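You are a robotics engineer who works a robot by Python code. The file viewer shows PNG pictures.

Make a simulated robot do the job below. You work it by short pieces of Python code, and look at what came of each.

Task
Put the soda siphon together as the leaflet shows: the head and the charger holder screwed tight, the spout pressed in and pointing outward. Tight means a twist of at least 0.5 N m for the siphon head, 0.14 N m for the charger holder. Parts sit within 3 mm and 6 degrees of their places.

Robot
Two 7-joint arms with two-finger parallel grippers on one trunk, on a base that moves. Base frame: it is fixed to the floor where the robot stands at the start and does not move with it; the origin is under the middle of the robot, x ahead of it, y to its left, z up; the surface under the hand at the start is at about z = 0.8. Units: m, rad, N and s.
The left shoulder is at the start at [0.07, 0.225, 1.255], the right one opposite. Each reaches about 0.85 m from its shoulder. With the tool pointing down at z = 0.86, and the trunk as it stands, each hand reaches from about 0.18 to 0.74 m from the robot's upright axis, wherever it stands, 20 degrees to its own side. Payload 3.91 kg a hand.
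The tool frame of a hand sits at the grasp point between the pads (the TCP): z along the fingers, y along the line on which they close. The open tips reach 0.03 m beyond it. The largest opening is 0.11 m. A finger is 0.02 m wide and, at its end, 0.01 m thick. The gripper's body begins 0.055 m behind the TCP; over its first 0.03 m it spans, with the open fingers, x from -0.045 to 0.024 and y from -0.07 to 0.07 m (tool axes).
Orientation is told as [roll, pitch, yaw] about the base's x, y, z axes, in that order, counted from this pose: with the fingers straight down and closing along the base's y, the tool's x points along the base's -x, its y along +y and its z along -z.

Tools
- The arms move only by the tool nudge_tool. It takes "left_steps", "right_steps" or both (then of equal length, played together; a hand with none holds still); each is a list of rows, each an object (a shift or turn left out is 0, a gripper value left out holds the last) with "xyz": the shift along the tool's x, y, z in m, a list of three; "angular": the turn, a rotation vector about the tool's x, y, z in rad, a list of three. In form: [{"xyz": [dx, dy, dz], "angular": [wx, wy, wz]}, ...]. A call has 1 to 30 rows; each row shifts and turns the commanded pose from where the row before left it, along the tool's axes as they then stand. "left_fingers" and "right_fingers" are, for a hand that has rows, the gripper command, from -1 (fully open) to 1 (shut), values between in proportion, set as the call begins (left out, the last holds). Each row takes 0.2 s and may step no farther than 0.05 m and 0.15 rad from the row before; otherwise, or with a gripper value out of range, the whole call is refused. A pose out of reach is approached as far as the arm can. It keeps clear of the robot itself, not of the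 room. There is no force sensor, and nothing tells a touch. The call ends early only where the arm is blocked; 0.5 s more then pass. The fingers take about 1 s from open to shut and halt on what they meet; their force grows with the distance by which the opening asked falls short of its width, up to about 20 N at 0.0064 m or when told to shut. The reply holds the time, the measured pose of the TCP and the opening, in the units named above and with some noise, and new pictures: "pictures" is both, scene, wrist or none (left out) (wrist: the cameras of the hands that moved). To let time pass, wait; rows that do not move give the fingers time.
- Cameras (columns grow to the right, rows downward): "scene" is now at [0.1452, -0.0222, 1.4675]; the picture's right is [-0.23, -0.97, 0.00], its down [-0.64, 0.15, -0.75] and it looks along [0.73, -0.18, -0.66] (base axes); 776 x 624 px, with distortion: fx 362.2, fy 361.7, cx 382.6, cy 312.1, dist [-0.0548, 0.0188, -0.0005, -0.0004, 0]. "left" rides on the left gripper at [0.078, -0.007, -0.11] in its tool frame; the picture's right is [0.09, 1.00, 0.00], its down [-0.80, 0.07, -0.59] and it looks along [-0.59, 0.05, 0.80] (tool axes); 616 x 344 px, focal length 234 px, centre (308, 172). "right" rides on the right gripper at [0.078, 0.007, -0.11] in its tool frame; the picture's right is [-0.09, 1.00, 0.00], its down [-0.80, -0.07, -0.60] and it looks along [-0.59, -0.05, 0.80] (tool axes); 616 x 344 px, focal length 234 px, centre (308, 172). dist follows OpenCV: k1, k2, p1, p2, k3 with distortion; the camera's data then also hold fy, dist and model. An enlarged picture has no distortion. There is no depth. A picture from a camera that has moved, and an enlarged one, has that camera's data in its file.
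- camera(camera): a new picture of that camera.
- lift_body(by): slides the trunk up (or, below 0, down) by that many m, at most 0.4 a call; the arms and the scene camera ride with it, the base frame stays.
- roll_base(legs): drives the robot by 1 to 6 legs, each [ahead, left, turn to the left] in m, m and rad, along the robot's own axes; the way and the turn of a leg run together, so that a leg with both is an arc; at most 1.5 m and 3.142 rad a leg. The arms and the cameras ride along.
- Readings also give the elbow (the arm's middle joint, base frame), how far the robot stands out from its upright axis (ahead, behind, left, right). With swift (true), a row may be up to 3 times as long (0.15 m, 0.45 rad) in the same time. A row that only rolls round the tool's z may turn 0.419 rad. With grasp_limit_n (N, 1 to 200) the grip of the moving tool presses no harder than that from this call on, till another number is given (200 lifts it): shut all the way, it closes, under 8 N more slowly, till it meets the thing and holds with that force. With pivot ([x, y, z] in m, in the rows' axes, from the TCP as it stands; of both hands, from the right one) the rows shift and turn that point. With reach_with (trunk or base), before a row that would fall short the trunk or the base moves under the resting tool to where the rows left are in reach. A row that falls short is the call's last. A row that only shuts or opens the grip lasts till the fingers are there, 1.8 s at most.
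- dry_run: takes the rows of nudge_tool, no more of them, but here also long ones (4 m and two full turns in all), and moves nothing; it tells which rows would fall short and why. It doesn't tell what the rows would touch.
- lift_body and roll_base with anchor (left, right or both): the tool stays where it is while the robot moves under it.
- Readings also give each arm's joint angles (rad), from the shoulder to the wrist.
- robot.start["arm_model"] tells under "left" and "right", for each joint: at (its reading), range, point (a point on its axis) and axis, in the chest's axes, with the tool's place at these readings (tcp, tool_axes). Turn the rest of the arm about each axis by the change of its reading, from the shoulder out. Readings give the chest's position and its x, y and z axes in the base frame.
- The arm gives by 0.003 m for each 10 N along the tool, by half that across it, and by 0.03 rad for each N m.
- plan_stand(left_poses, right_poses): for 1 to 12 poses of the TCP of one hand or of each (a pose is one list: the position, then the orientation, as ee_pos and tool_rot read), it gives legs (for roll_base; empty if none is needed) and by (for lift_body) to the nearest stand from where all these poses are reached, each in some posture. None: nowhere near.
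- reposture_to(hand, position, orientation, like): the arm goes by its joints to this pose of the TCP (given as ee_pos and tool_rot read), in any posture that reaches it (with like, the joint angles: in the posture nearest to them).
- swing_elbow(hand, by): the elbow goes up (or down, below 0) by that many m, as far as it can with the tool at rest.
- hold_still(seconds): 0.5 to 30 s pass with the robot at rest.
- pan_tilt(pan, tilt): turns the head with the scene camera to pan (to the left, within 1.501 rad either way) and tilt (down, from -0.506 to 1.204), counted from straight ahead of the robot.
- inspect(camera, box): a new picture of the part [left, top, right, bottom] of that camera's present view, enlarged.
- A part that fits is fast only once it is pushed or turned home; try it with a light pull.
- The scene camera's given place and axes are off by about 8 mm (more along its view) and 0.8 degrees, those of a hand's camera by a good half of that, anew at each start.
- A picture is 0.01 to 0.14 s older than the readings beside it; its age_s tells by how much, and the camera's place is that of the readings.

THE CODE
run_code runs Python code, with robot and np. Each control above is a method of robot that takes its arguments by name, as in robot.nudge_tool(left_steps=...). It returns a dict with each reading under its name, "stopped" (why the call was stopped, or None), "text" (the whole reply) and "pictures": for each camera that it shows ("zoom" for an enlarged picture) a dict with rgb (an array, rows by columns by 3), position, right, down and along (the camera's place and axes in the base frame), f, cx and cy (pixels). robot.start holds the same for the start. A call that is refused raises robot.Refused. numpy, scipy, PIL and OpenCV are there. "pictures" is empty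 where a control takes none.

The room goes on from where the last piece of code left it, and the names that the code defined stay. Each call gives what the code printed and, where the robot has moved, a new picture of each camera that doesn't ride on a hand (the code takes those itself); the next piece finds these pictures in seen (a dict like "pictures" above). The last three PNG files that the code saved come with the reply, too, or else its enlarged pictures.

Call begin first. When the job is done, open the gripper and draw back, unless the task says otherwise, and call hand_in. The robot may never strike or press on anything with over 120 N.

Request:
begin()

```text
The code runs in /workdir/runs/start0.
time_s: 0.0
left_ee_pos: [0.4718, 0.1115, 1.2011]
left_tool_rot: [0.0, 0.004, 0.001]
left_finger_gap: 0.11
left_joint angles: [2.405, 0.419, -2.009, 1.669, -1.461, 0.735, 2.691]
left_elbow: [0.2656, 0.3318, 1.4587]
right_ee_pos: [0.4048, -0.1835, 1.2173]
right_tool_rot: [0.001, 0.001, 0.0]
right_finger_gap: 0.11
right_joint angles: [-0.33, 2.553, 0.82, 2.012, -1.262, 0.894, 2.744]
right_elbow: [0.1665, -0.3805, 1.4943]
trunk travel left (down, up): [-0.75, 0.19]
robot x, y, heading: [-0.0011, 0.0004, -0.003]
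stands out: [0.523, 0.265, 0.404, 0.457]
chest position: [0.0042, -0.0004, 1.2547]
chest axes: [[1.0, 0.0, -0.0037], [0.0, 1.0, 0.0004], [0.0037, -0.0004, 1.0]]
head pan, tilt: [-0.237, 0.712]
at 0 s; pictures: scene
```

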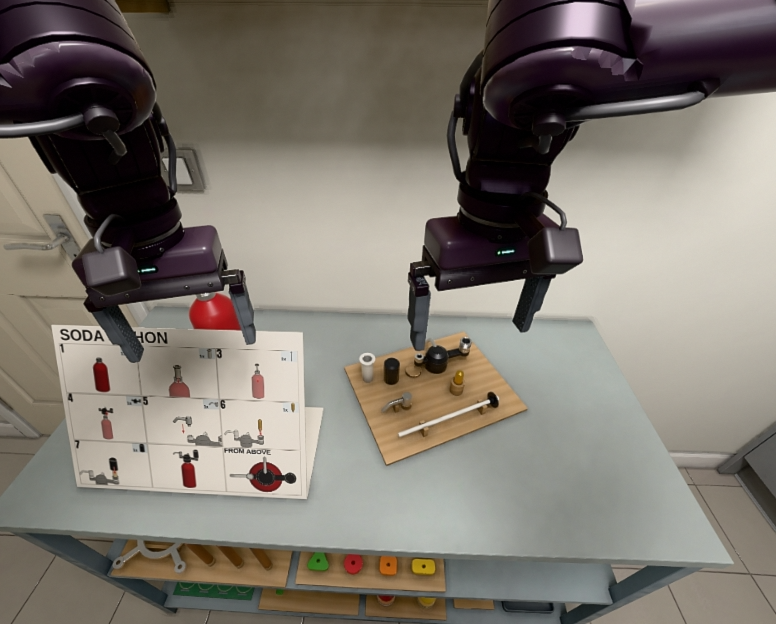

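```python
from PIL import Image
import cv2
print(robot.start.keys())
print(robot.start['arm_model'])
def zoom(cam, box, name):
    r = robot.inspect(camera=cam, box=box)
    p = r['pictures']['zoom']
    Image.fromarray(p['rgb']).save(name)
    return p
p=zoom('scene',[45,315,325,505],'z1.png'); print(p['rgb'].shape, {k:v for k,v in p.items() if k!='rgb'})
p=zoom('scene',[335,320,535,470],'z2.png')
```

```text
dict_keys(['stopped', 'text', 'time_s', 'left_ee_pos', 'left_tool_rot', 'left_finger_gap', 'left_joint angles', 'left_elbow', 'right_ee_pos', 'right_tool_rot', 'right_finger_gap', 'right_joint angles', 'right_elbow', 'trunk travel left (down, up)', 'robot x, y, heading', 'stands out', 'chest position', 'chest axes', 'head pan, tilt', 'pictures', 'arm_model'])
{'left': {'at': [2.40437, 0.41836, -2.0094, 1.66923, -1.46136, 0.73548, 2.6913], 'range': [[-1.15192, 2.96706], [-0.40143, 2.56563], [-2.56563, 2.56563], [0.03491, 2.51327], [-1.46608, 1.46608], [-2.00713, 2.00713], [-3.00197, 3.00197]], 'point': [[0.0654, 0.1554, 0.0004], [0.0654, 0.2254, 0.0004], [0.1205, 0.262, 0.0614], [0.2602, 0.3309, 0.2037], [0.4156, 0.0913, 0.1951], [0.4612, 0.1132, 0.1397], [0.4615, 0.1131, 0.0847]], 'axis': [[0.0, -1.0, 0.0004], [-0.7428, 0.0002, 0.6695], [-0.6117, -0.4066, -0.6786], [0.557, 0.3878, -0.7344], [-0.664, -0.3233, -0.6743], [-0.4351, 0.9004, -0.0032], [-0.0054, 0.001, 1.0]], 'slides': [False, False, False, False, False, False, False], 'tcp': [0.4623, 0.113, -0.0503], 'tool_axes': [[-1.0, 0.0002, -0.0054], [0.0002, 1.0, -0.001], [0.0054, -0.001, -1.0]]}, 'right': {'at': [-0.33022, 2.55324, 0.82013, 2.01219, -1.2624, 0.89361, 2.74453], 'range': [[-1.15192, 2.96706], [-0.40143, 2.56563], [-2.56563, 2.56563], [0.03491, 2.51327], [-1.46608, 1.46608], [-2.00713, 2.00713], [-3.00197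, 3.00197]], 'point': [[0.0654, -0.1546, 0.0005], [0.0654, -0.2246, 0.0005], [0.0894, -0.2745, 0.0714], [0.161, -0.3788, 0.2403], [0.34, -0.1593, 0.2026], [0.3942, -0.182, 0.1559], [0.3945, -0.182, 0.1009]], 'axis': [[0.0, -1.0, 0.0004], [-0.9472, 0.0001, 0.3208], [0.2668, -0.5547, 0.7881], [-0.5712, 0.5676, 0.5929], [0.5729, -0.2416, 0.7832], [0.3867, 0.9222, 0.0015], [0.0063, -0.001, -1.0]], 'slides': [False, False, False, False, False, False, False], 'tcp': [0.3954, -0.1822, -0.0341], 'tool_axes': [[-1.0, 0.0, -0.0063], [0.0, 1.0, -0.001], [0.0063, -0.001, -1.0]]}}
(628, 776, 3) {'position': array([ 0.1452, -0.0222,  1.4675]), 'right': array([-2.346e-01, -9.721e-01,  5.000e-04]), 'down': array([-0.6383,  0.1537, -0.7543]), 'along': array([ 0.7332, -0.1773, -0.6565]), 'f': 958.1, 'cx': 928.5, 'cy': 44.2, 'age_s': 0.085}
at 0 s; pictures: z1.png, z2.png
```

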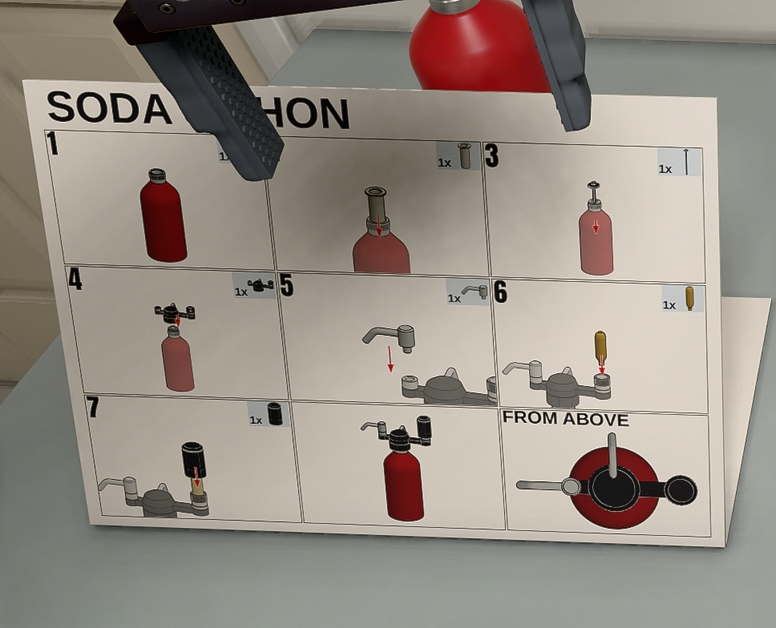

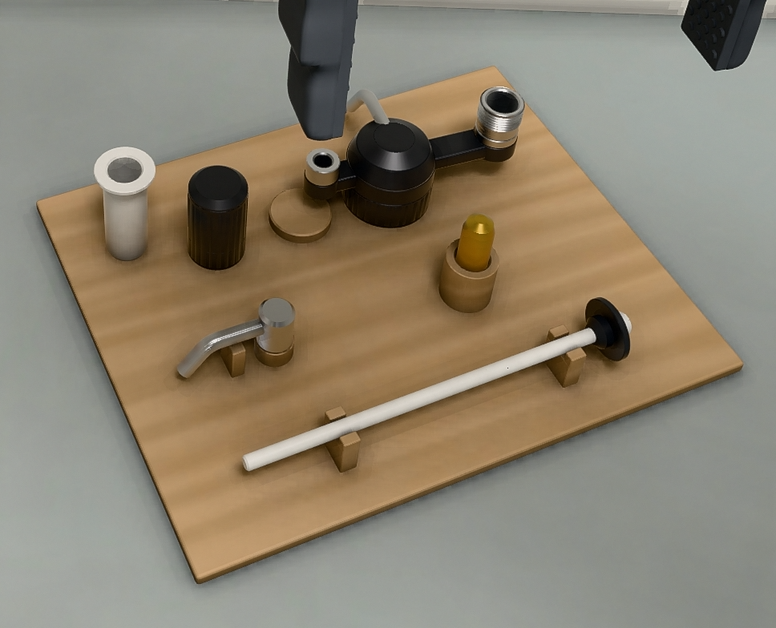

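```python
p=zoom('scene',[135,345,225,450],'z1.png')
p=zoom('scene',[215,345,310,450],'z2.png')
p=zoom('scene',[150,430,310,500],'z3.png')
```

```text
at 0 s; pictures: z1.png, z2.png, z3.png
```

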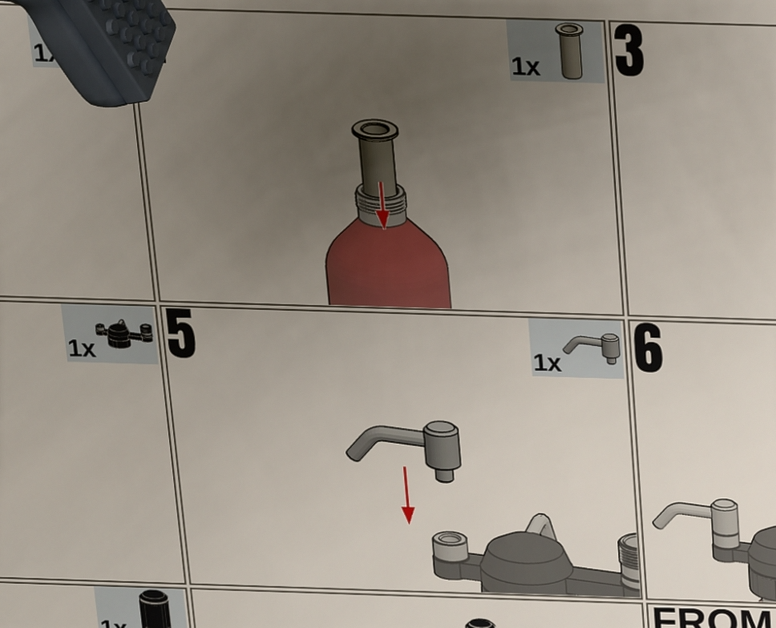

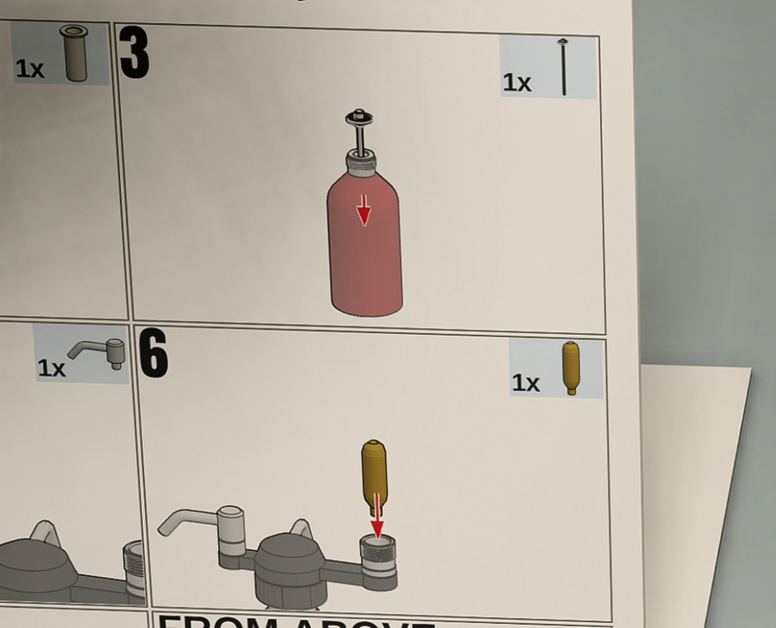

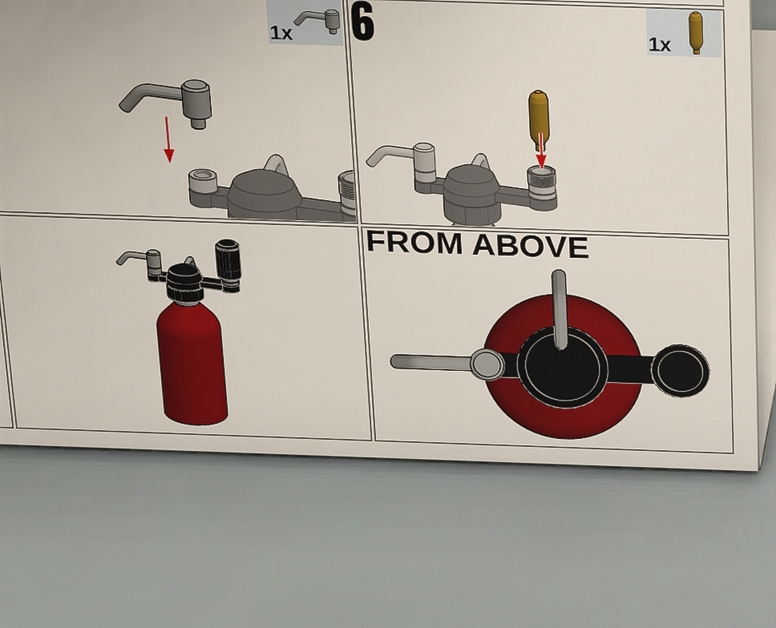

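```python
p=zoom('scene',[60,385,160,495],'z1.png')
for c in ['left','right']:
    r=robot.camera(camera=c); p=r['pictures'][c]; Image.fromarray(p['rgb']).save(c+'.png'); print({k:v for k,v in p.items() if k!='rgb'})
```

```text
{'position': array([0.3944, 0.1058, 1.3107]), 'right': array([-8.830e-02,  9.961e-01,  3.000e-04]), 'down': array([0.8016, 0.0708, 0.5936]), 'along': array([ 0.5912,  0.0527, -0.8048]), 'f': 233.9, 'cx': 308.0, 'cy': 172.0, 'age_s': 0.077}
{'position': array([ 0.3269, -0.1748,  1.3284]), 'right': array([ 8.87e-02,  9.96e-01, -9.00e-04]), 'down': array([ 0.8012, -0.0709,  0.5942]), 'along': array([ 0.5918, -0.0534, -0.8043]), 'f': 233.9, 'cx': 308.0, 'cy': 172.0, 'age_s': 0.103}
at 0 s; pictures: z1.png, left.png, right.png
```

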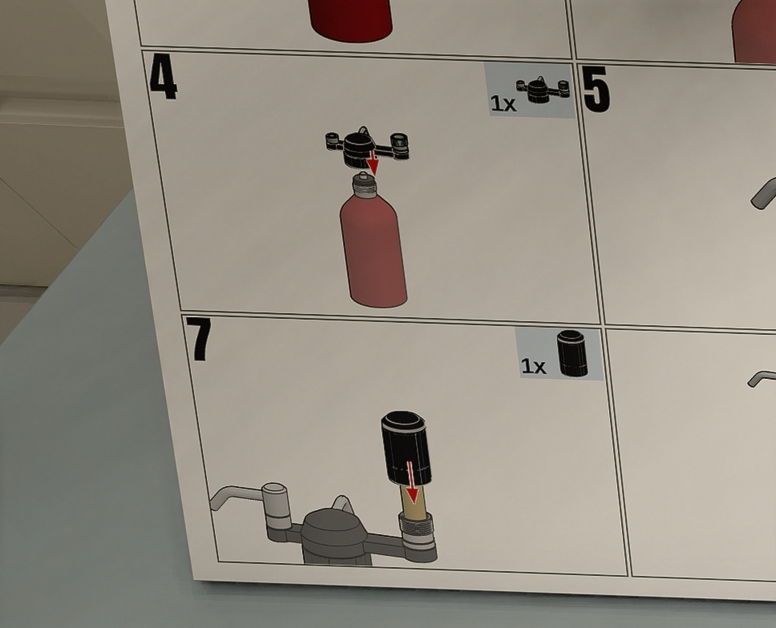

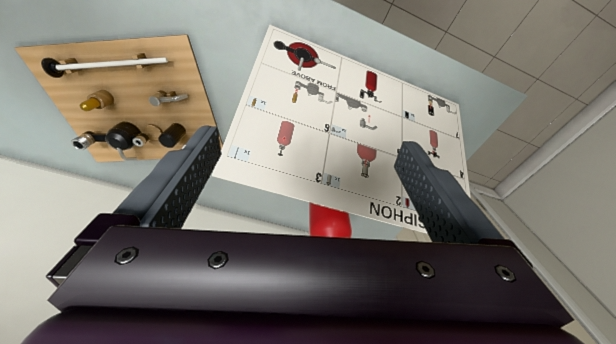

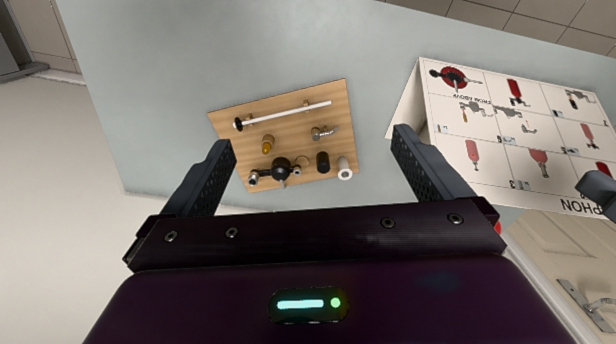

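```python
import time, os
print(os.getcwd())
from scipy.spatial.transform import Rotation as Rot
np.set_printoptions(precision=4, suppress=True)
R0=np.diag([-1.,1.,-1.])
def rpy2R(rpy): return Rot.from_euler('xyz',rpy).as_matrix()@R0
def R2rpy(R): return Rot.from_matrix(R@R0.T).as_euler('xyz')
def ray(p,u,v):
    if 'dist' in p and p.get('dist') is not None:
        K=np.array([[p['f'],0,p['cx']],[0,p.get('fy',p['f']),p['cy']],[0,0,1]])
        x,y=cv2.undistortPoints(np.array([[[u,v]]],float),K,np.array(p['dist'],float))[0,0]
    else:
        x=(u-p['cx'])/p['f']; y=(v-p['cy'])/p['f']
    d=x*np.array(p['right'])+y*np.array(p['down'])+np.array(p['along'])
    return np.array(p['position'],float), d/np.linalg.norm(d)
def onz(p,u,v,z):
    o,d=ray(p,u,v); return o+d*(z-o[2])/d[2]
def proj(p,X):
    X=np.array(X,float)-p['position']; z=X@p['along']; x=X@p['right']/z; y=X@p['down']/z
    if 'dist' in p and p.get('dist') is not None:
        k1,k2,p1,p2,k3=p['dist']; r2=x*x+y*y; s=1+k1*r2+k2*r2*r2+k3*r2**3
        x,y=x*s+2*p1*x*y+p2*(r2+2*x*x), y*s+p1*(r2+2*y*y)+2*p2*x*y
    return np.array([p['cx']+p['f']*x, p['cy']+p.get('fy',p['f'])*y]).T
def tri(rays):
    A=np.zeros((3,3)); b=np.zeros(3)
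    for o,d in rays:
        M=np.eye(3)-np.outer(d,d); A+=M; b+=M@o
    X=np.linalg.solve(A,b)
    return X, np.array([np.linalg.norm(np.cross(X-o,d)) for o,d in rays])
def cam(c,name=None):
    p=robot.camera(camera=c)['pictures'][c]
    if name: Image.fromarray(p['rgb']).save(name)
    return p
S=cam('scene'); L=cam('left'); Rr=cam('right')
print({k:v for k,v in S.items() if k!='rgb'})
for nm,s,r,l in [('tray near-left',(387,463),(346,78),(187,35)),('tray near right',(527,408),(207,112),(16,47)),('tray far left',(345,369),(359,173),None),('mtube top',(367,358),(345,174),None),('leaf br',(306,499),(420,57),(272,25))]:
    rs=[ray(S,*s),ray(Rr,*r)]
    if l: rs.append(ray(L,*l))
    print(nm,tri(rs))
print('leaf top right',tri([ray(S,303,332),ray(L,214,177)]))
print(robot.camera(camera='left').keys())
```

```text
/workdir/runs/start0
{'position': array([ 0.1452, -0.0222,  1.4675]), 'right': array([-0.2346, -0.9721,  0.0005]), 'down': array([-0.6383,  0.1537, -0.7543]), 'along': array([ 0.7332, -0.1773, -0.6565]), 'f': 362.2, 'cx': 382.6, 'cy': 312.1, 'fy': 361.7, 'dist': array([-0.0548,  0.0188, -0.0005, -0.0004,  0.    ]), 'model': 'radial', 'age_s': 0.085}
tray near-left (array([ 0.4642, -0.1086,  0.81  ]), array([0.0072, 0.0041, 0.0049]))
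tray near right (array([ 0.5092, -0.426 ,  0.8173]), array([0.0092, 0.0045, 0.007 ]))
tray far left (array([ 0.7345, -0.0666,  0.7838]), array([0.0079, 0.0079]))
mtube top (array([ 0.6824, -0.1151,  0.8608]), array([0.0025, 0.0025]))
leaf br (array([0.4381, 0.0465, 0.7951]), array([0.0069, 0.0056, 0.0042]))
leaf top right (array([0.5871, 0.0021, 1.0641]), array([0.0064, 0.0064]))
dict_keys(['stopped', 'text', 'taken', 'pictures'])
at 0 s; pictures: none, as the robot has not moved
```

```python
ST={}
def upd(r):
    for k,v in r.items():
        if k not in('pictures','text'): ST[k]=v
    return r
upd(robot.start)
def pose(h): return np.array(ST[h+'_ee_pos'],float), rpy2R(ST[h+'_tool_rot'])
def Rz(a): return Rot.from_rotvec([0,0,a]).as_matrix()
def Ry(a): return Rot.from_rotvec([0,a,0]).as_matrix()
def Rx(a): return Rot.from_rotvec([a,0,0]).as_matrix()
def rows_between(p0,Ra,p1,Rb,step=0.03,astep=0.12,n=None):
    rv=Rot.from_matrix(Ra.T@Rb).as_rotvec()
    if n is None: n=max(1,int(np.ceil(max(np.linalg.norm(p1-p0)/step,np.linalg.norm(rv)/astep))))
    rows=[]; R=Ra.copy(); dR=Rot.from_rotvec(rv/n).as_matrix()
    for i in range(n):
        rows.append({'xyz':[float(x) for x in R.T@((p1-p0)/n)],'angular':[float(x) for x in rv/n]}); R=R@dR
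    return rows
def send(h,rows,**kw):
    r=None
    for i in range(0,len(rows),30):
        r=upd(robot.nudge_tool(**{h+'_steps':rows[i:i+30]},**kw))
        if r['stopped']: print('STOPPED',r['stopped']); break
    return r
def show(h):
    print(h,'pos',np.array(ST[h+'_ee_pos']),'rot',np.array(ST[h+'_tool_rot']),'gap',ST[h+'_finger_gap'],'q',ST[h+'_joint angles'],'elbow',ST[h+'_elbow'])
def goto(h,p=None,R=None,step=0.03,astep=0.12,**kw):
    p0,Ra=pose(h)
    p=p0 if p is None else np.array(p,float); R=Ra if R is None else R
    return send(h,rows_between(p0,Ra,p,R,step,astep),**kw)
def dry(h,wps):
    p0,Ra=pose(h); rows=[]
    for p,R in wps:
        p=np.array(p,float); rows+=rows_between(p0,Ra,p,R,n=1); p0,Ra=p,R
    r=robot.dry_run(**{h+'_steps':rows}); print(r['text']); return r
r=dry('left',[([0.55,0.33,1.30],R0)])
r=goto('left',[0.55,0.33,1.30],R0); print(r['text'])
L=cam('left','left.png')
```

```text
left hand would fall short: row 1 (row 1: joint 3, 5 at its end (1 is at the shoulder); short by 0.078 m and 0.0 rad; the last pose is in reach with the trunk moved by 0.05 m; with reach_with the robot looks for a place from which the rows are in reach)
time_s: 2.6
left_ee_pos: [0.5226, 0.2613, 1.2677]
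left_tool_rot: [-0.002, -0.005, -0.003]
left_finger_gap: 0.11
left_joint angles: [2.648, 0.354, -2.573, 1.361, -1.442, 1.026, 2.117]
left_elbow: [0.2218, 0.3174, 1.4973]
left hand out of reach, approached as far as the arm can: row 7 (row 7: joint 3, 5 at its end (1 is at the shoulder); short by 0.024 m and 0.0 rad)
right_ee_pos: [0.4046, -0.183, 1.2174]
right_tool_rot: [0.001, 0.001, 0.0]
right_finger_gap: 0.11
right_joint angles: [-0.33, 2.553, 0.82, 2.012, -1.262, 0.895, 2.744]
right_elbow: [0.1665, -0.3805, 1.4943]
left joints allow a turn about the tool's z of: [5.061, -0.873]
trunk travel left (down, up): [-0.75, 0.19]
robot x, y, heading: [-0.0011, 0.0004, -0.003]
stands out: [0.573, 0.265, 0.396, 0.457]
chest position: [0.0042, 0.0, 1.2547]
chest axes: [[1.0, 0.0, -0.0036], [0.0, 1.0, 0.0], [0.0036, 0.0, 1.0]]
head pan, tilt: [-0.237, 0.712]
at 3 s; pictures: scene, left.png
```

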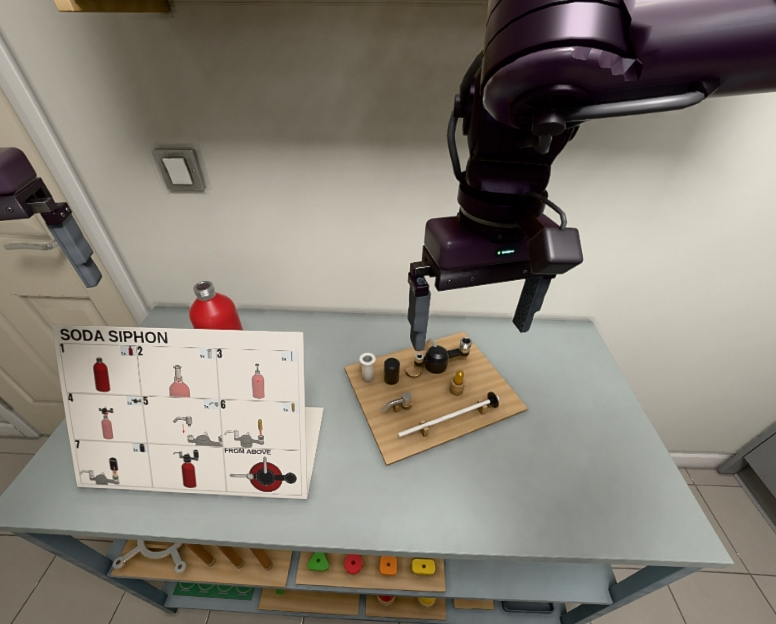

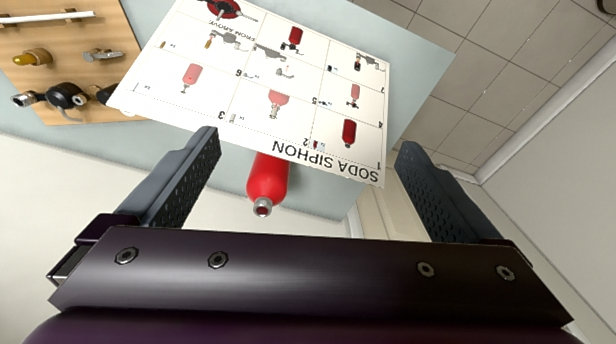

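```python
S=cam('scene'); L=cam('left')
print('neck',tri([ray(S,204,287),ray(L,262,209)]))
print('leaf tl',tri([ray(S,52,324),ray(L,384,188)]))
print('leaf tr',tri([ray(S,303,332),ray(L,107,104)]))
print('leaf bl',tri([ray(S,78,487),ray(L,389,62)]))
for nm,uv in [('table near right',(729,565)),('table far right',(592,320)),('table far left',(152,306)),('table near left',(0,527)),('leaf base far right',(324,408)),('leaf br',(306,499)),('leaf bl',(78,487))]:
    print(nm,onz(S,*uv,0.8))
p=zoom('scene',[160,265,260,345],'z1.png')
p=zoom('left',[215,140,325,230],'z2.png')
```

```text
neck (array([0.8006, 0.1924, 1.0316]), array([0.0058, 0.0058]))
leaf tl (array([0.6943, 0.4113, 1.0689]), array([0.0048, 0.0048]))
leaf tr (array([0.5785, 0.0016, 1.0711]), array([0.0059, 0.0059]))
leaf bl (array([0.5437, 0.4514, 0.8046]), array([0.0061, 0.0061]))
table near right [ 0.1633 -0.5949  0.8   ]
table far right [ 0.7214 -0.7619  0.8   ]
table far left [1.0738 0.4454 0.8   ]
table near left [0.4987 0.5634 0.8   ]
leaf base far right [ 0.613 -0.005  0.8  ]
leaf br [0.4293 0.0492 0.8   ]
leaf bl [0.5428 0.4597 0.8   ]
at 3 s; pictures: z1.png, z2.png
```

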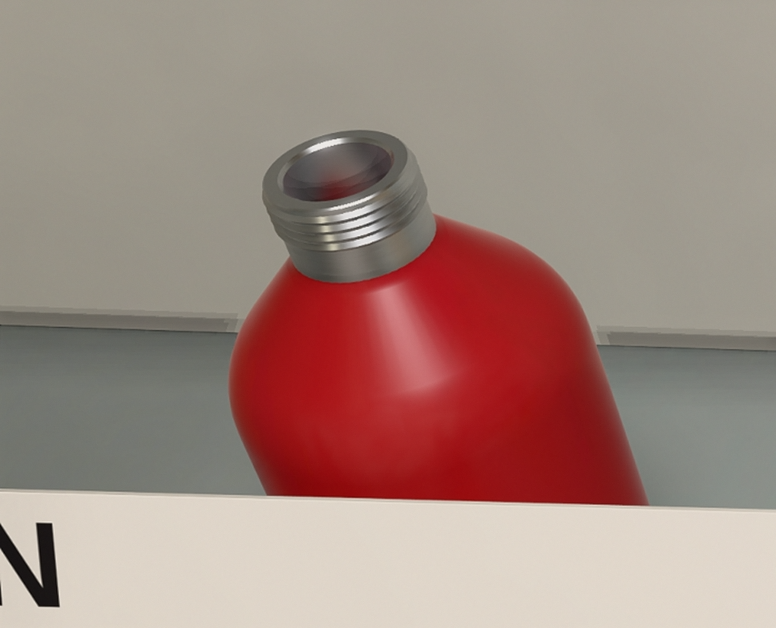

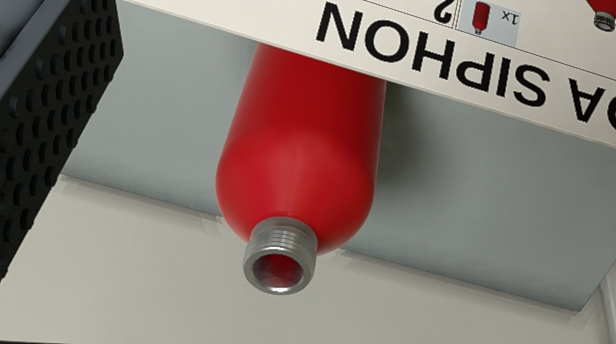

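```python
AM=robot.start['arm_model']
from scipy.optimize import least_squares
def fk(h,q,full=False):
    m=AM[h]; R=np.eye(3); t=np.zeros(3); pts=[]; axs=[]
    for i in range(7):
        a=np.array(m['axis'][i],float); a/=np.linalg.norm(a); c=np.array(m['point'][i])
        pts.append(R@c+t); axs.append(R@a)
        Ri=Rot.from_rotvec(a*(q[i]-m['at'][i])).as_matrix()
        t=R@(c-Ri@c)+t; R=R@Ri
    p=R@np.array(m['tcp'])+t; Rt=R@np.array(m['tool_axes']).T
    return (p,Rt,np.array(pts),np.array(axs)) if full else (p,Rt)
def chest(): return np.array(ST['chest position']), np.array(ST['chest axes']).T
for h in ['left','right']:
    c,Rc=chest(); p,R,pts,axs=fk(h,ST[h+'_joint angles'],True)
    print(h,Rc@p+c,ST[h+'_ee_pos'],R2rpy(Rc@R))
    p,R,pts,axs=fk(h,np.zeros(7),True); print(pts,'\n',axs,'\n',p,'\n',R)
p=zoom('scene',[160,265,260,345],'z1.png')
def ang(p,a,b): return np.arccos(ray(p,*a)[1]@ray(p,*b)[1])
o=p['position']
print('neck OD',ang(p,(264,200),(424,163))*np.linalg.norm(np.array([0.8,0.192,1.03])-o))
print('neck ID',ang(p,(283,183),(393,159))*np.linalg.norm(np.array([0.8,0.192,1.03])-o))
print('body',ang(p,(250,460),(603,360))*np.linalg.norm(np.array([0.8,0.192,0.95])-o))
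os.remove('z1.png')
```

```text
left [0.5181 0.2624 1.27  ] [0.5226, 0.2613, 1.2677] [-0.0022 -0.009  -0.0004]
[[ 0.0654  0.1554  0.0004]
 [ 0.0654  0.2254  0.0004]
 [ 0.0657  0.2254 -0.0896]
 [ 0.0864  0.2253 -0.2996]
 [ 0.0676  0.2253 -0.5847]
 [ 0.0678  0.2252 -0.6597]
 [ 0.0681  0.2252 -0.7147]] 
 [[ 0.     -1.      0.0004]
 [ 1.     -0.0001  0.0037]
 [-0.0037  0.0003  1.    ]
 [-0.     -1.      0.0003]
 [ 1.     -0.      0.0038]
 [-0.0001 -1.      0.0003]
 [-0.0038  0.0003  1.    ]] 
 [ 0.0687  0.2252 -0.8497] 
 [[-1.      0.0001  0.0038]
 [ 0.0001  1.     -0.0003]
 [-0.0038 -0.0003 -1.    ]]
right [ 0.3993 -0.1821  1.2193] [0.4046, -0.183, 1.2174] [ 0.0001 -0.0018  0.0006]
[[ 0.0654 -0.1546  0.0005]
 [ 0.0654 -0.2246  0.0005]
 [ 0.0657 -0.2246 -0.0895]
 [ 0.0866 -0.2247 -0.2995]
 [ 0.0676 -0.2248 -0.5846]
 [ 0.0679 -0.2248 -0.6596]
 [ 0.0682 -0.2249 -0.7146]] 
 [[ 0.     -1.      0.0004]
 [-1.     -0.     -0.0037]
 [ 0.0036 -0.0004 -1.    ]
 [-0.     -1.      0.0003]
 [-1.      0.     -0.0037]
 [ 0.     -1.      0.0003]
 [ 0.0037 -0.0003 -1.    ]] 
 [ 0.0687 -0.225  -0.8496] 
 [[-1.     -0.      0.0037]
 [-0.      1.     -0.0003]
 [-0.0037 -0.0003 -1.    ]]
neck OD 0.039961067565182695
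neck ID 0.027329809638168272
body 0.09592933576399762
at 3 s; pictures: 022_zoom.png
```

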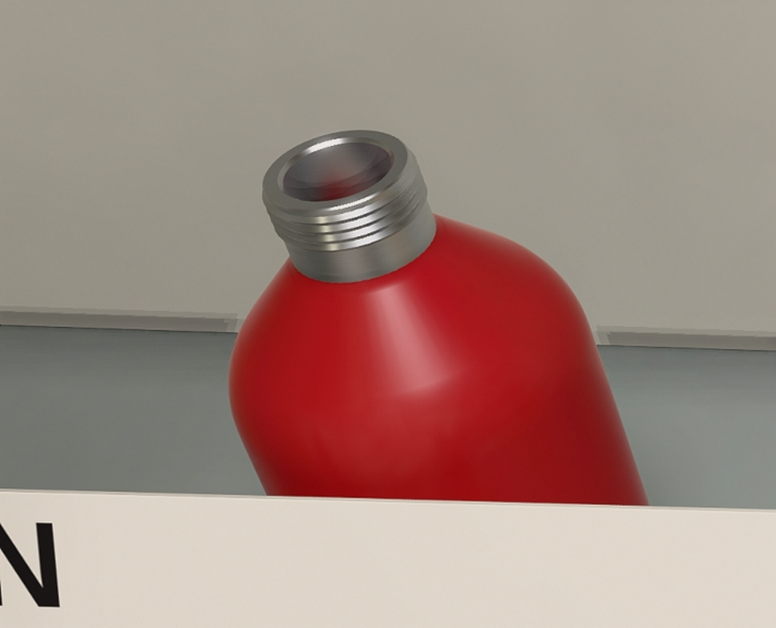

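```python
for i,(pa,ti) in enumerate([(-0.28,1.2),(0.9,0.9),(-1.3,0.9)]):
    r=upd(robot.pan_tilt(pan=pa,tilt=ti)); p=r['pictures']['scene']; Image.fromarray(p['rgb']).save(f'v{i}.png'); globals()[f'V{i}']=p; print(p['position'],p['along'])
r=upd(robot.pan_tilt(pan=-0.237,tilt=0.712))
```

```text
[ 0.1127 -0.0165  1.4299] [ 0.3449 -0.1    -0.9333]
[0.1062 0.0644 1.4513] [ 0.3823  0.4873 -0.7851]
[ 0.0773 -0.0791  1.4514] [ 0.1639 -0.5985 -0.7842]
at 10 s; pictures: scene, v0.png, v1.png, v2.png
```

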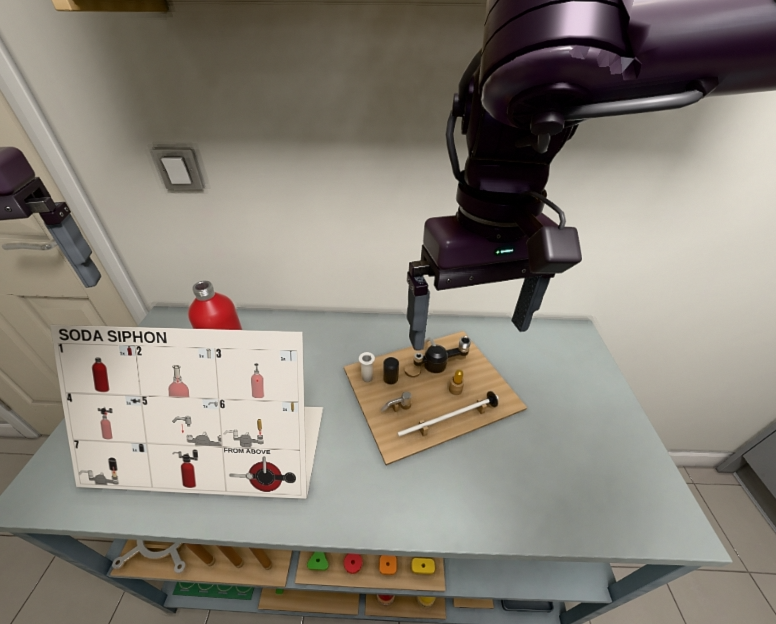

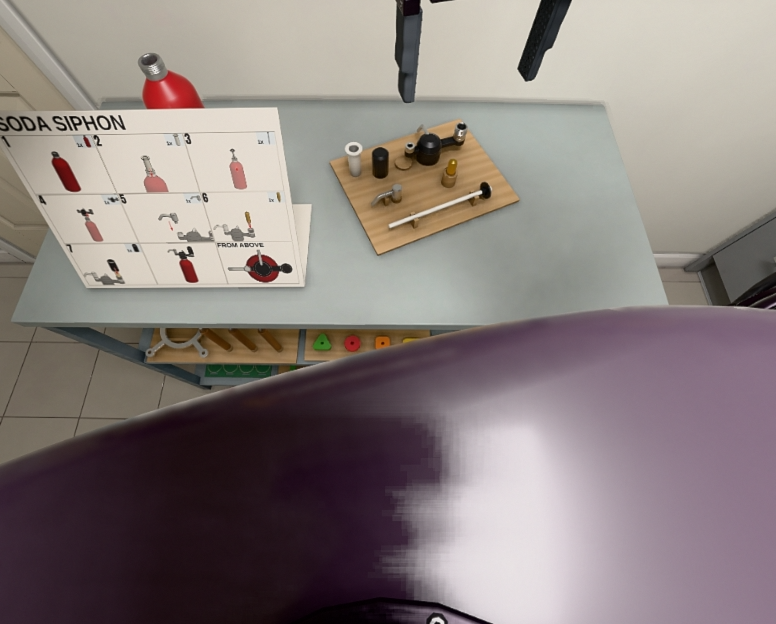

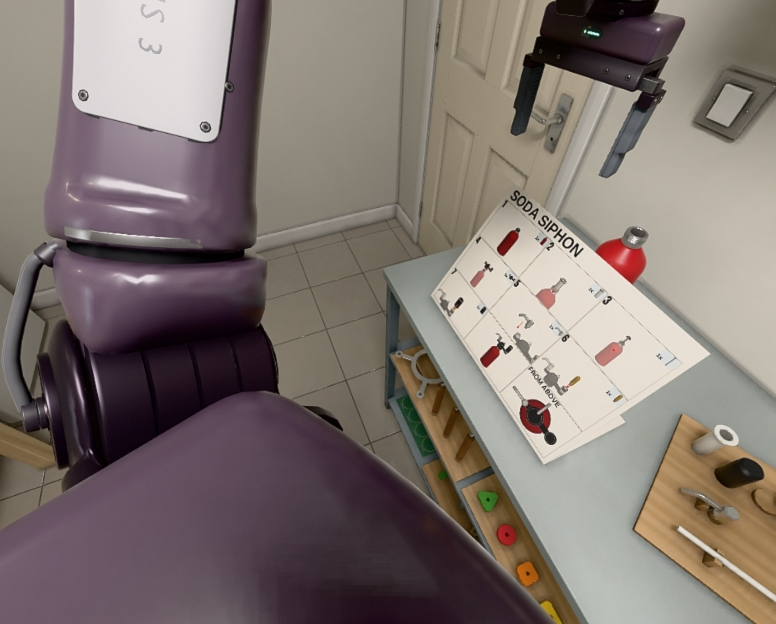

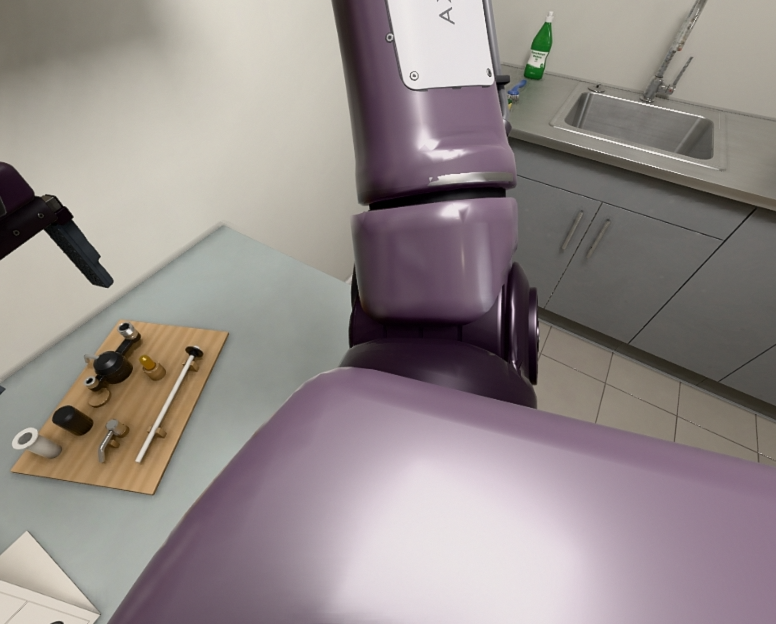

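```python
LIM=np.array(AM['left']['range'])
def rodr(a,t):
    K=np.array([[0,-a[2],a[1]],[a[2],0,-a[0]],[-a[1],a[0],0]]); return np.eye(3)+np.sin(t)*K+(1-np.cos(t))*K@K
_AM={h:dict(a=[np.array(a)/np.linalg.norm(a) for a in AM[h]['axis']],c=np.array(AM[h]['point']),at=np.array(AM[h]['at']),tcp=np.array(AM[h]['tcp'])+[0.005,0,-0.002],T=np.array(AM[h]['tool_axes']).T) for h in AM}
def fk(h,q,full=False):
    m=_AM[h]; R=np.eye(3); t=np.zeros(3); pts=[]; axs=[]
    for i in range(7):
        a=m['a'][i]; c=m['c'][i]; pts.append(R@c+t); axs.append(R@a)
        Ri=rodr(a,q[i]-m['at'][i]); t=R@(c-Ri@c)+t; R=R@Ri
    p=R@(np.array(AM[h]['tcp']))+t; Rt=R@m['T']
    return (p,Rt,np.array(pts),np.array(axs)) if full else (p,Rt)
MID=LIM.mean(1); HALF=(LIM[:,1]-LIM[:,0])/2
def ik(h,p,R,q0,ch=None,w=0.003,qref=None):
    c,Rc=chest() if ch is None else ch
    pl=Rc.T@(np.array(p)-c); Rl=Rc.T@R
    qr=np.array(q0,float) if qref is None else np.array(qref,float)
    def f(q):
        pp,RR=fk(h,q); return np.r_[(pp-pl)*3,cv2.Rodrigues(RR@Rl.T)[0].ravel(),w*(q-qr),w*3*((q-MID)/HALF)**5]
    def J(q):
        pp,RR,pts,axs=fk(h,q,True); return np.r_[3*np.cross(axs,pp-pts).T,axs.T,w*np.eye(7),np.diag(w*15*((q-MID)/HALF)**4/HALF)]
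    s=least_squares(f,np.clip(q0,LIM[:,0]+.021,LIM[:,1]-.021),jac=J,bounds=(LIM[:,0]+.02,LIM[:,1]-.02),max_nfev=60)
    e=np.linalg.norm(f(s.x)[:6]); pts=fk(h,s.x,True)[2]
    return s.x,e,Rc@pts[3]+c
QN=np.array([0.3,0.3,0,1.4,0,0,0])
def iks(h,p,R,ch=None,n=12,pr=True):
    rng=np.random.default_rng(0); out=[]
    for i in range(n):
        q0=QN.copy() if i==0 else MID+HALF*rng.uniform(-.8,.8,7)
        q,e,el=ik(h,p,R,q0,ch,qref=QN)
        if e<0.004 and not any(np.abs(q-o[0]).max()<0.15 for o in out): out.append((q,e,el))
    out.sort(key=lambda o:np.linalg.norm((o[0]-QN)[:6]))
    if pr:
        for q,e,el in out: print('  ',np.round(q,2),'elbow',np.round(el,2),'margin',round(float(np.min(HALF-np.abs(q-MID))),2))
        if not out: print('   none')
    return out
TH=-0.283
def T(u,v,z): return Rz(TH)@np.array([u,v,z])
def toT(p): return Rz(-TH)@np.array(p)
def RT(yaw=0,tilt=0,roll=0):
    # tool tilted forward by tilt from straight down, toward direction yaw (table frame), then rolled about its z
    return Rz(TH+yaw)@Ry(-tilt)@R0@Rz(roll)
def stand(u,v,z=1.255,hd=0): return T(u,v,z),Rz(TH+hd)
print(toT([0.8,0.192,1.03]))
for z in [1.25,1.35,1.44]:
  for tilt in [0,0.3,0.5]:
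    print('bottle',z,tilt); iks('left',T(0.715,0.407,1.015),RT(0,tilt),stand(0,0.2,z),n=5)
for z in [1.3,1.44]:
  for zz in [1.05,1.2,1.3]:
    print('work',z,zz); iks('right',T(0.44,-0.2,zz),RT(),stand(0,-0.1,z),n=6)
```

```text
[0.7146 0.4078 1.03  ]
bottle 1.25 0
   [ 1.24 -0.02  0.01  0.46 -0.1  -1.71  0.12] elbow [0.46 0.3  1.17] margin 0.29
bottle 1.25 0.3
   [ 0.92 -0.02 -0.02  1.02 -0.04 -1.64  0.07] elbow [0.42 0.31 1.08] margin 0.37
   [ 1.62  0.25 -1.65  0.58 -1.29 -0.01  1.91] elbow [0.48 0.36 1.26] margin 0.17
   [ 1.59 -0.31  1.52  0.55  1.32 -0.1  -1.79] elbow [0.44 0.24 1.26] margin 0.09
bottle 1.25 0.5
   [ 0.77 -0.   -0.03  1.23 -0.11 -1.5   0.14] elbow [0.4  0.33 1.05] margin 0.4
   [ 1.25  0.43 -0.89  0.95 -1.27 -0.71  1.72] elbow [0.47 0.42 1.18] margin 0.2
   [ 1.99 -0.38  2.5   1.17  0.64  0.26 -2.52] elbow [0.41 0.22 1.35] margin 0.02
bottle 1.35 0
   none
bottle 1.35 0.3
   [ 0.83  0.01 -0.04  0.88 -0.17 -1.42  0.19] elbow [0.41 0.33 1.16] margin 0.41
   [ 1.13  0.2  -0.51  0.54 -1.06 -0.99  1.21] elbow [0.46 0.36 1.24] margin 0.41
   [ 1.33 -0.27  1.17  0.42  1.17 -0.4  -1.53] elbow [0.44 0.25 1.29] margin 0.13
bottle 1.35 0.5
   [ 0.68  0.04 -0.08  1.1  -0.19 -1.27  0.25] elbow [0.38 0.34 1.13] margin 0.44
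   [ 0.87  0.3  -0.45  0.96 -0.87 -1.01  1.14] elbow [0.43 0.4  1.18] margin 0.59
   [ 1.73 -0.38  2.4   1.04  0.58  0.13 -2.44] elbow [0.42 0.22 1.38] margin 0.02
bottle 1.44 0
   none
bottle 1.44 0.3
   [ 0.85  0.02 -0.09  0.6  -0.15 -1.15  0.21] elbow [0.41 0.33 1.26] margin 0.42
   [ 1.33 -0.08  2.29  0.25  0.76  0.46 -2.15] elbow [0.46 0.3  1.36] margin 0.22
   [ 1.33  0.02 -2.33  0.26 -0.76  0.46  2.23] elbow [0.46 0.3  1.36] margin 0.23
bottle 1.44 0.5
   [ 0.67  0.06 -0.14  0.87 -0.16 -1.02  0.26] elbow [0.38 0.35 1.22] margin 0.46
   [ 0.78  0.23 -0.47  0.8  -0.54 -0.89  0.84] elbow [0.41 0.39 1.25] margin 0.63
   [ 1.35 -0.38  1.95  0.75  0.66 -0.05 -2.06] elbow [0.42 0.22 1.37] margin 0.02
work 1.3 1.05
   [ 1.92  0.5  -1.96  1.87 -1.28  0.23  2.91] elbow [ 0.18 -0.53  1.39] margin 0.09
work 1.3 1.2
   [ 2.38  0.44 -2.05  1.84 -1.3   0.67  2.88] elbow [ 0.13 -0.49  1.5 ] margin 0.12
work 1.3 1.3
   [ 2.66  0.31 -2.18  1.68 -1.32  0.99  2.73] elbow [ 0.09 -0.44  1.55] margin 0.14
work 1.44 1.05
   [ 0.1   0.01 -0.38  1.8   0.15 -1.9   0.23] elbow [ 0.02 -0.34  1.14] margin 0.11
   [ 1.44  0.5  -1.82  1.67 -1.27 -0.14  2.74] elbow [ 0.2  -0.53  1.4 ] margin 0.2
work 1.44 1.2
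   [ 1.95  0.5  -1.96  1.87 -1.28  0.26  2.91] elbow [ 0.18 -0.52  1.54] margin 0.09
work 1.44 1.3
   [ 2.26  0.47 -2.02  1.87 -1.29  0.55  2.91] elbow [ 0.15 -0.51  1.61] margin 0.09
at 10 s; pictures: none, as the robot has not moved
```

```python
r=upd(robot.lift_body(by=0.10)); print(r['stopped'])
r=upd(robot.roll_base(legs=[[0,0,TH+0.003],[0,0.2,0]])); print(r['text'])
r=upd(robot.pan_tilt(pan=0,tilt=0.75))
cam('left','left.png');cam('right','right.png');
```

```text
None
time_s: 14.9
left_ee_pos: [0.6328, 0.2991, 1.3674]
left_tool_rot: [-0.005, -0.005, -0.287]
left_finger_gap: 0.11
left_joint angles: [2.642, 0.363, -2.557, 1.358, -1.461, 1.012, 2.108]
left_elbow: [0.3591, 0.4382, 1.5956]
right_ee_pos: [0.3937, -0.0943, 1.3179]
right_tool_rot: [-0.003, 0.001, -0.285]
right_finger_gap: 0.11
right_joint angles: [-0.332, 2.552, 0.822, 2.012, -1.265, 0.894, 2.744]
right_elbow: [0.1083, -0.2179, 1.5946]
trunk travel left (down, up): [-0.85, 0.09]
robot x, y, heading: [0.0584, 0.1927, -0.281]
stands out: [0.573, 0.265, 0.401, 0.455]
chest position: [0.061, 0.1934, 1.3551]
chest axes: [[0.9598, -0.2807, -0.0037], [0.2807, 0.9598, -0.0014], [0.004, 0.0003, 1.0]]
head pan, tilt: [-0.239, 0.714]
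at 16 s; pictures: scene, left.png, right.png
```

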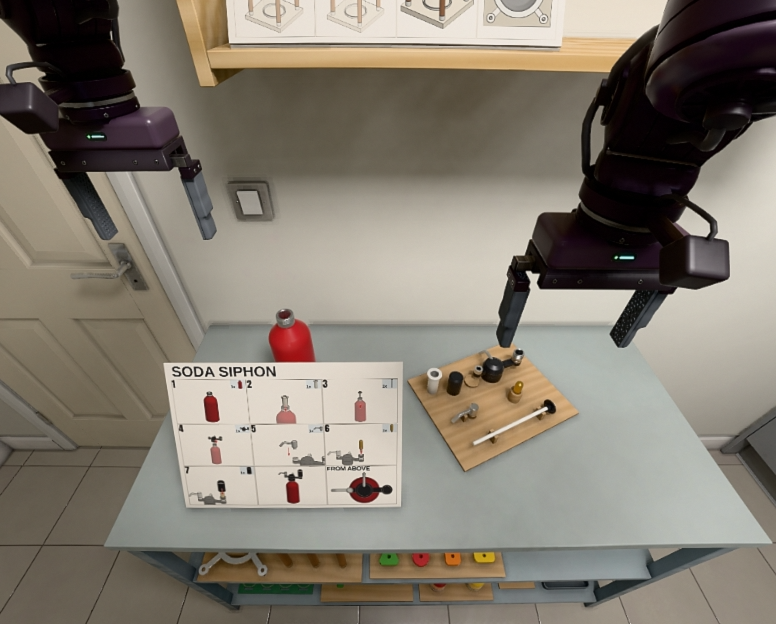

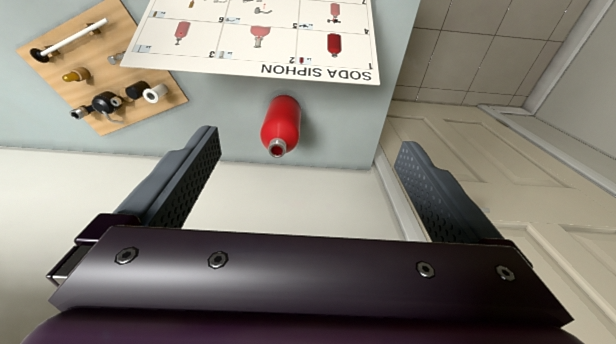

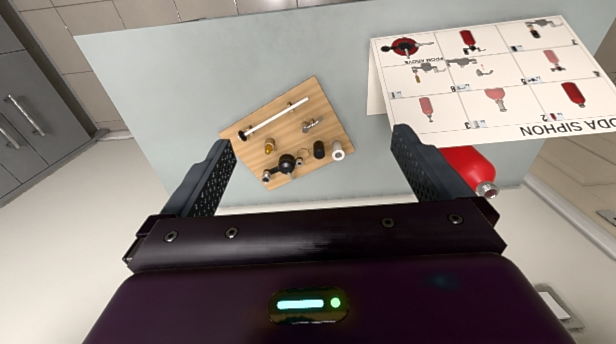

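```python
S2=cam('scene')
X,e=tri([ray(S,60,12),ray(S2,201,86)]); print('shelf',toT(X),e)
for uv in [(105,545),(770,544),(210,326),(626,326)]: print(toT(onz(S2,*uv,0.8)))
CAMT={'left':np.array([0.078,-0.007,-0.11]),'right':np.array([0.078,0.007,-0.11])}
LC=T(0.475,0.38,0.935)
for h in ['left','right']:
    for tilt,yaw in [(0.7,0),(1.0,0),(0.7,0.5),(0.7,-0.5)]:
        R=RT(yaw,tilt); print(h,tilt,yaw)
        iks(h,T(0.38,0.45 if h=='left' else -0.05,1.3),R,stand(0,0.2,1.44),n=3)
```

```text
shelf [0.6883 0.4389 1.4645] [0. 0.]
[0.3241 0.7191 0.8   ]
[ 0.3231 -0.5268  0.8   ]
[0.901 0.717 0.8  ]
[ 0.899  -0.5373  0.8   ]
left 0.7 0
   none
left 1.0 0
   none
left 0.7 0.5
   none
left 0.7 -0.5
   none
right 0.7 0
   none
right 1.0 0
   none
right 0.7 0.5
   none
right 0.7 -0.5
   none
at 16 s; pictures: none, as the robot has not moved
```

```python
r=upd(robot.lift_body(by=0.08)); print(r['stopped'])
r=upd(robot.roll_base(legs=[[-0.2,0,0]])); print(r['stopped'],ST['robot x, y, heading'],toT(ST['chest position']))
for h,v in [('left',0.45),('right',-0.02)]:
    print(h); o=iks(h,T(0.28,v,1.2),RT(0,0.9),n=3)
    globals()['q_'+h]=o[0][0]
```

```text
None
None [-0.1363, 0.2505, -0.283] [-0.2     0.2017  1.4344]
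left
   [-0.09  0.65  0.1   2.34 -0.98 -1.06  1.43] elbow [0.04 0.62 1.2 ] margin 0.18
   [-0.15  0.06  0.27  2.35 -0.82 -1.21  0.7 ] elbow [-0.03  0.48  1.14] margin 0.17
right
   [-0.21  0.11  0.02  2.37 -0.22 -1.25  0.3 ] elbow [-0.19 -0.    1.14] margin 0.15
   [ 0.03  0.78 -0.12  2.34 -0.94 -1.1   1.6 ] elbow [-0.17 -0.19  1.22] margin 0.18
at 20 s; pictures: scene
```

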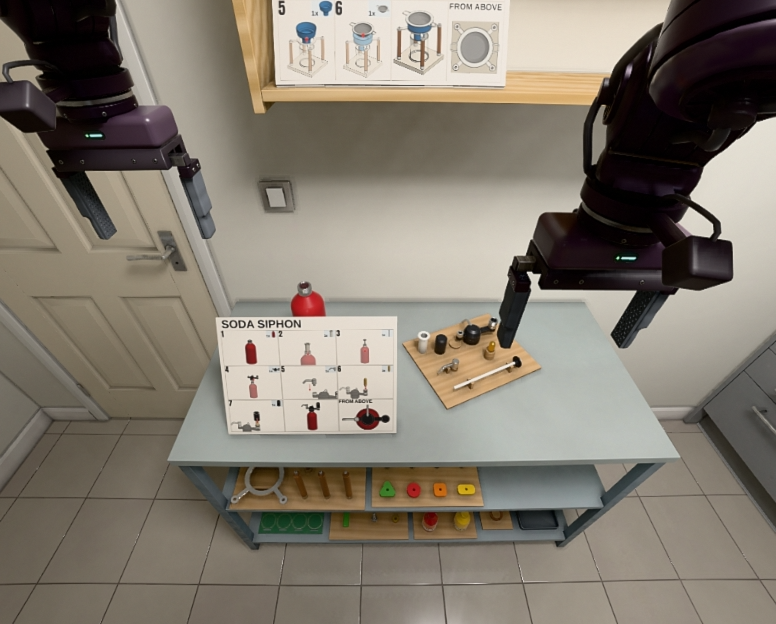

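```python
def repost(h,p,R,like=None):
    kw=dict(hand=h,position=[float(x) for x in p],orientation=[float(x) for x in R2rpy(R)])
    if like is not None: kw['like']=[float(x) for x in like]
    r=upd(robot.reposture_to(**kw)); print('repost',r['stopped']); show(h); return r
for h,v in [('left',0.47),('right',-0.06)]:
    p=T(0.24,v,1.1); R=RT(0,0.9)
    q,e,el=ik(h,p,R,QN); print(q,e,el)
    try: repost(h,p,R,q)
    except robot.Refused as ex: print(ex)
cam('left','left.png');cam('right','right.png');
```

```text
[-0.5288  0.2128  0.1567  2.2815 -0.2739 -0.8362  0.396 ] 8.705531618243311e-05 [-0.1152  0.5476  1.1718]
repost None
left pos [0.3611 0.3842 1.0987] rot [-0.001 -0.899 -0.283] gap 0.11 q [-0.552, 0.222, 0.164, 2.297, -0.276, -0.827, 0.407] elbow [-0.1164, 0.5488, 1.1749]
[-0.5285  0.2238  0.1135  2.2869 -0.223  -0.8446  0.3717] 8.94100520516564e-05 [-0.2789 -0.0149  1.1721]
repost None
right pos [ 0.2136 -0.1248  1.1006] rot [-0.005 -0.898 -0.272] gap 0.11 q [-0.536, 0.225, 0.117, 2.292, -0.225, -0.843, 0.37] elbow [-0.2805, -0.016, 1.1759]
at 33 s; pictures: scene, left.png, right.png
```

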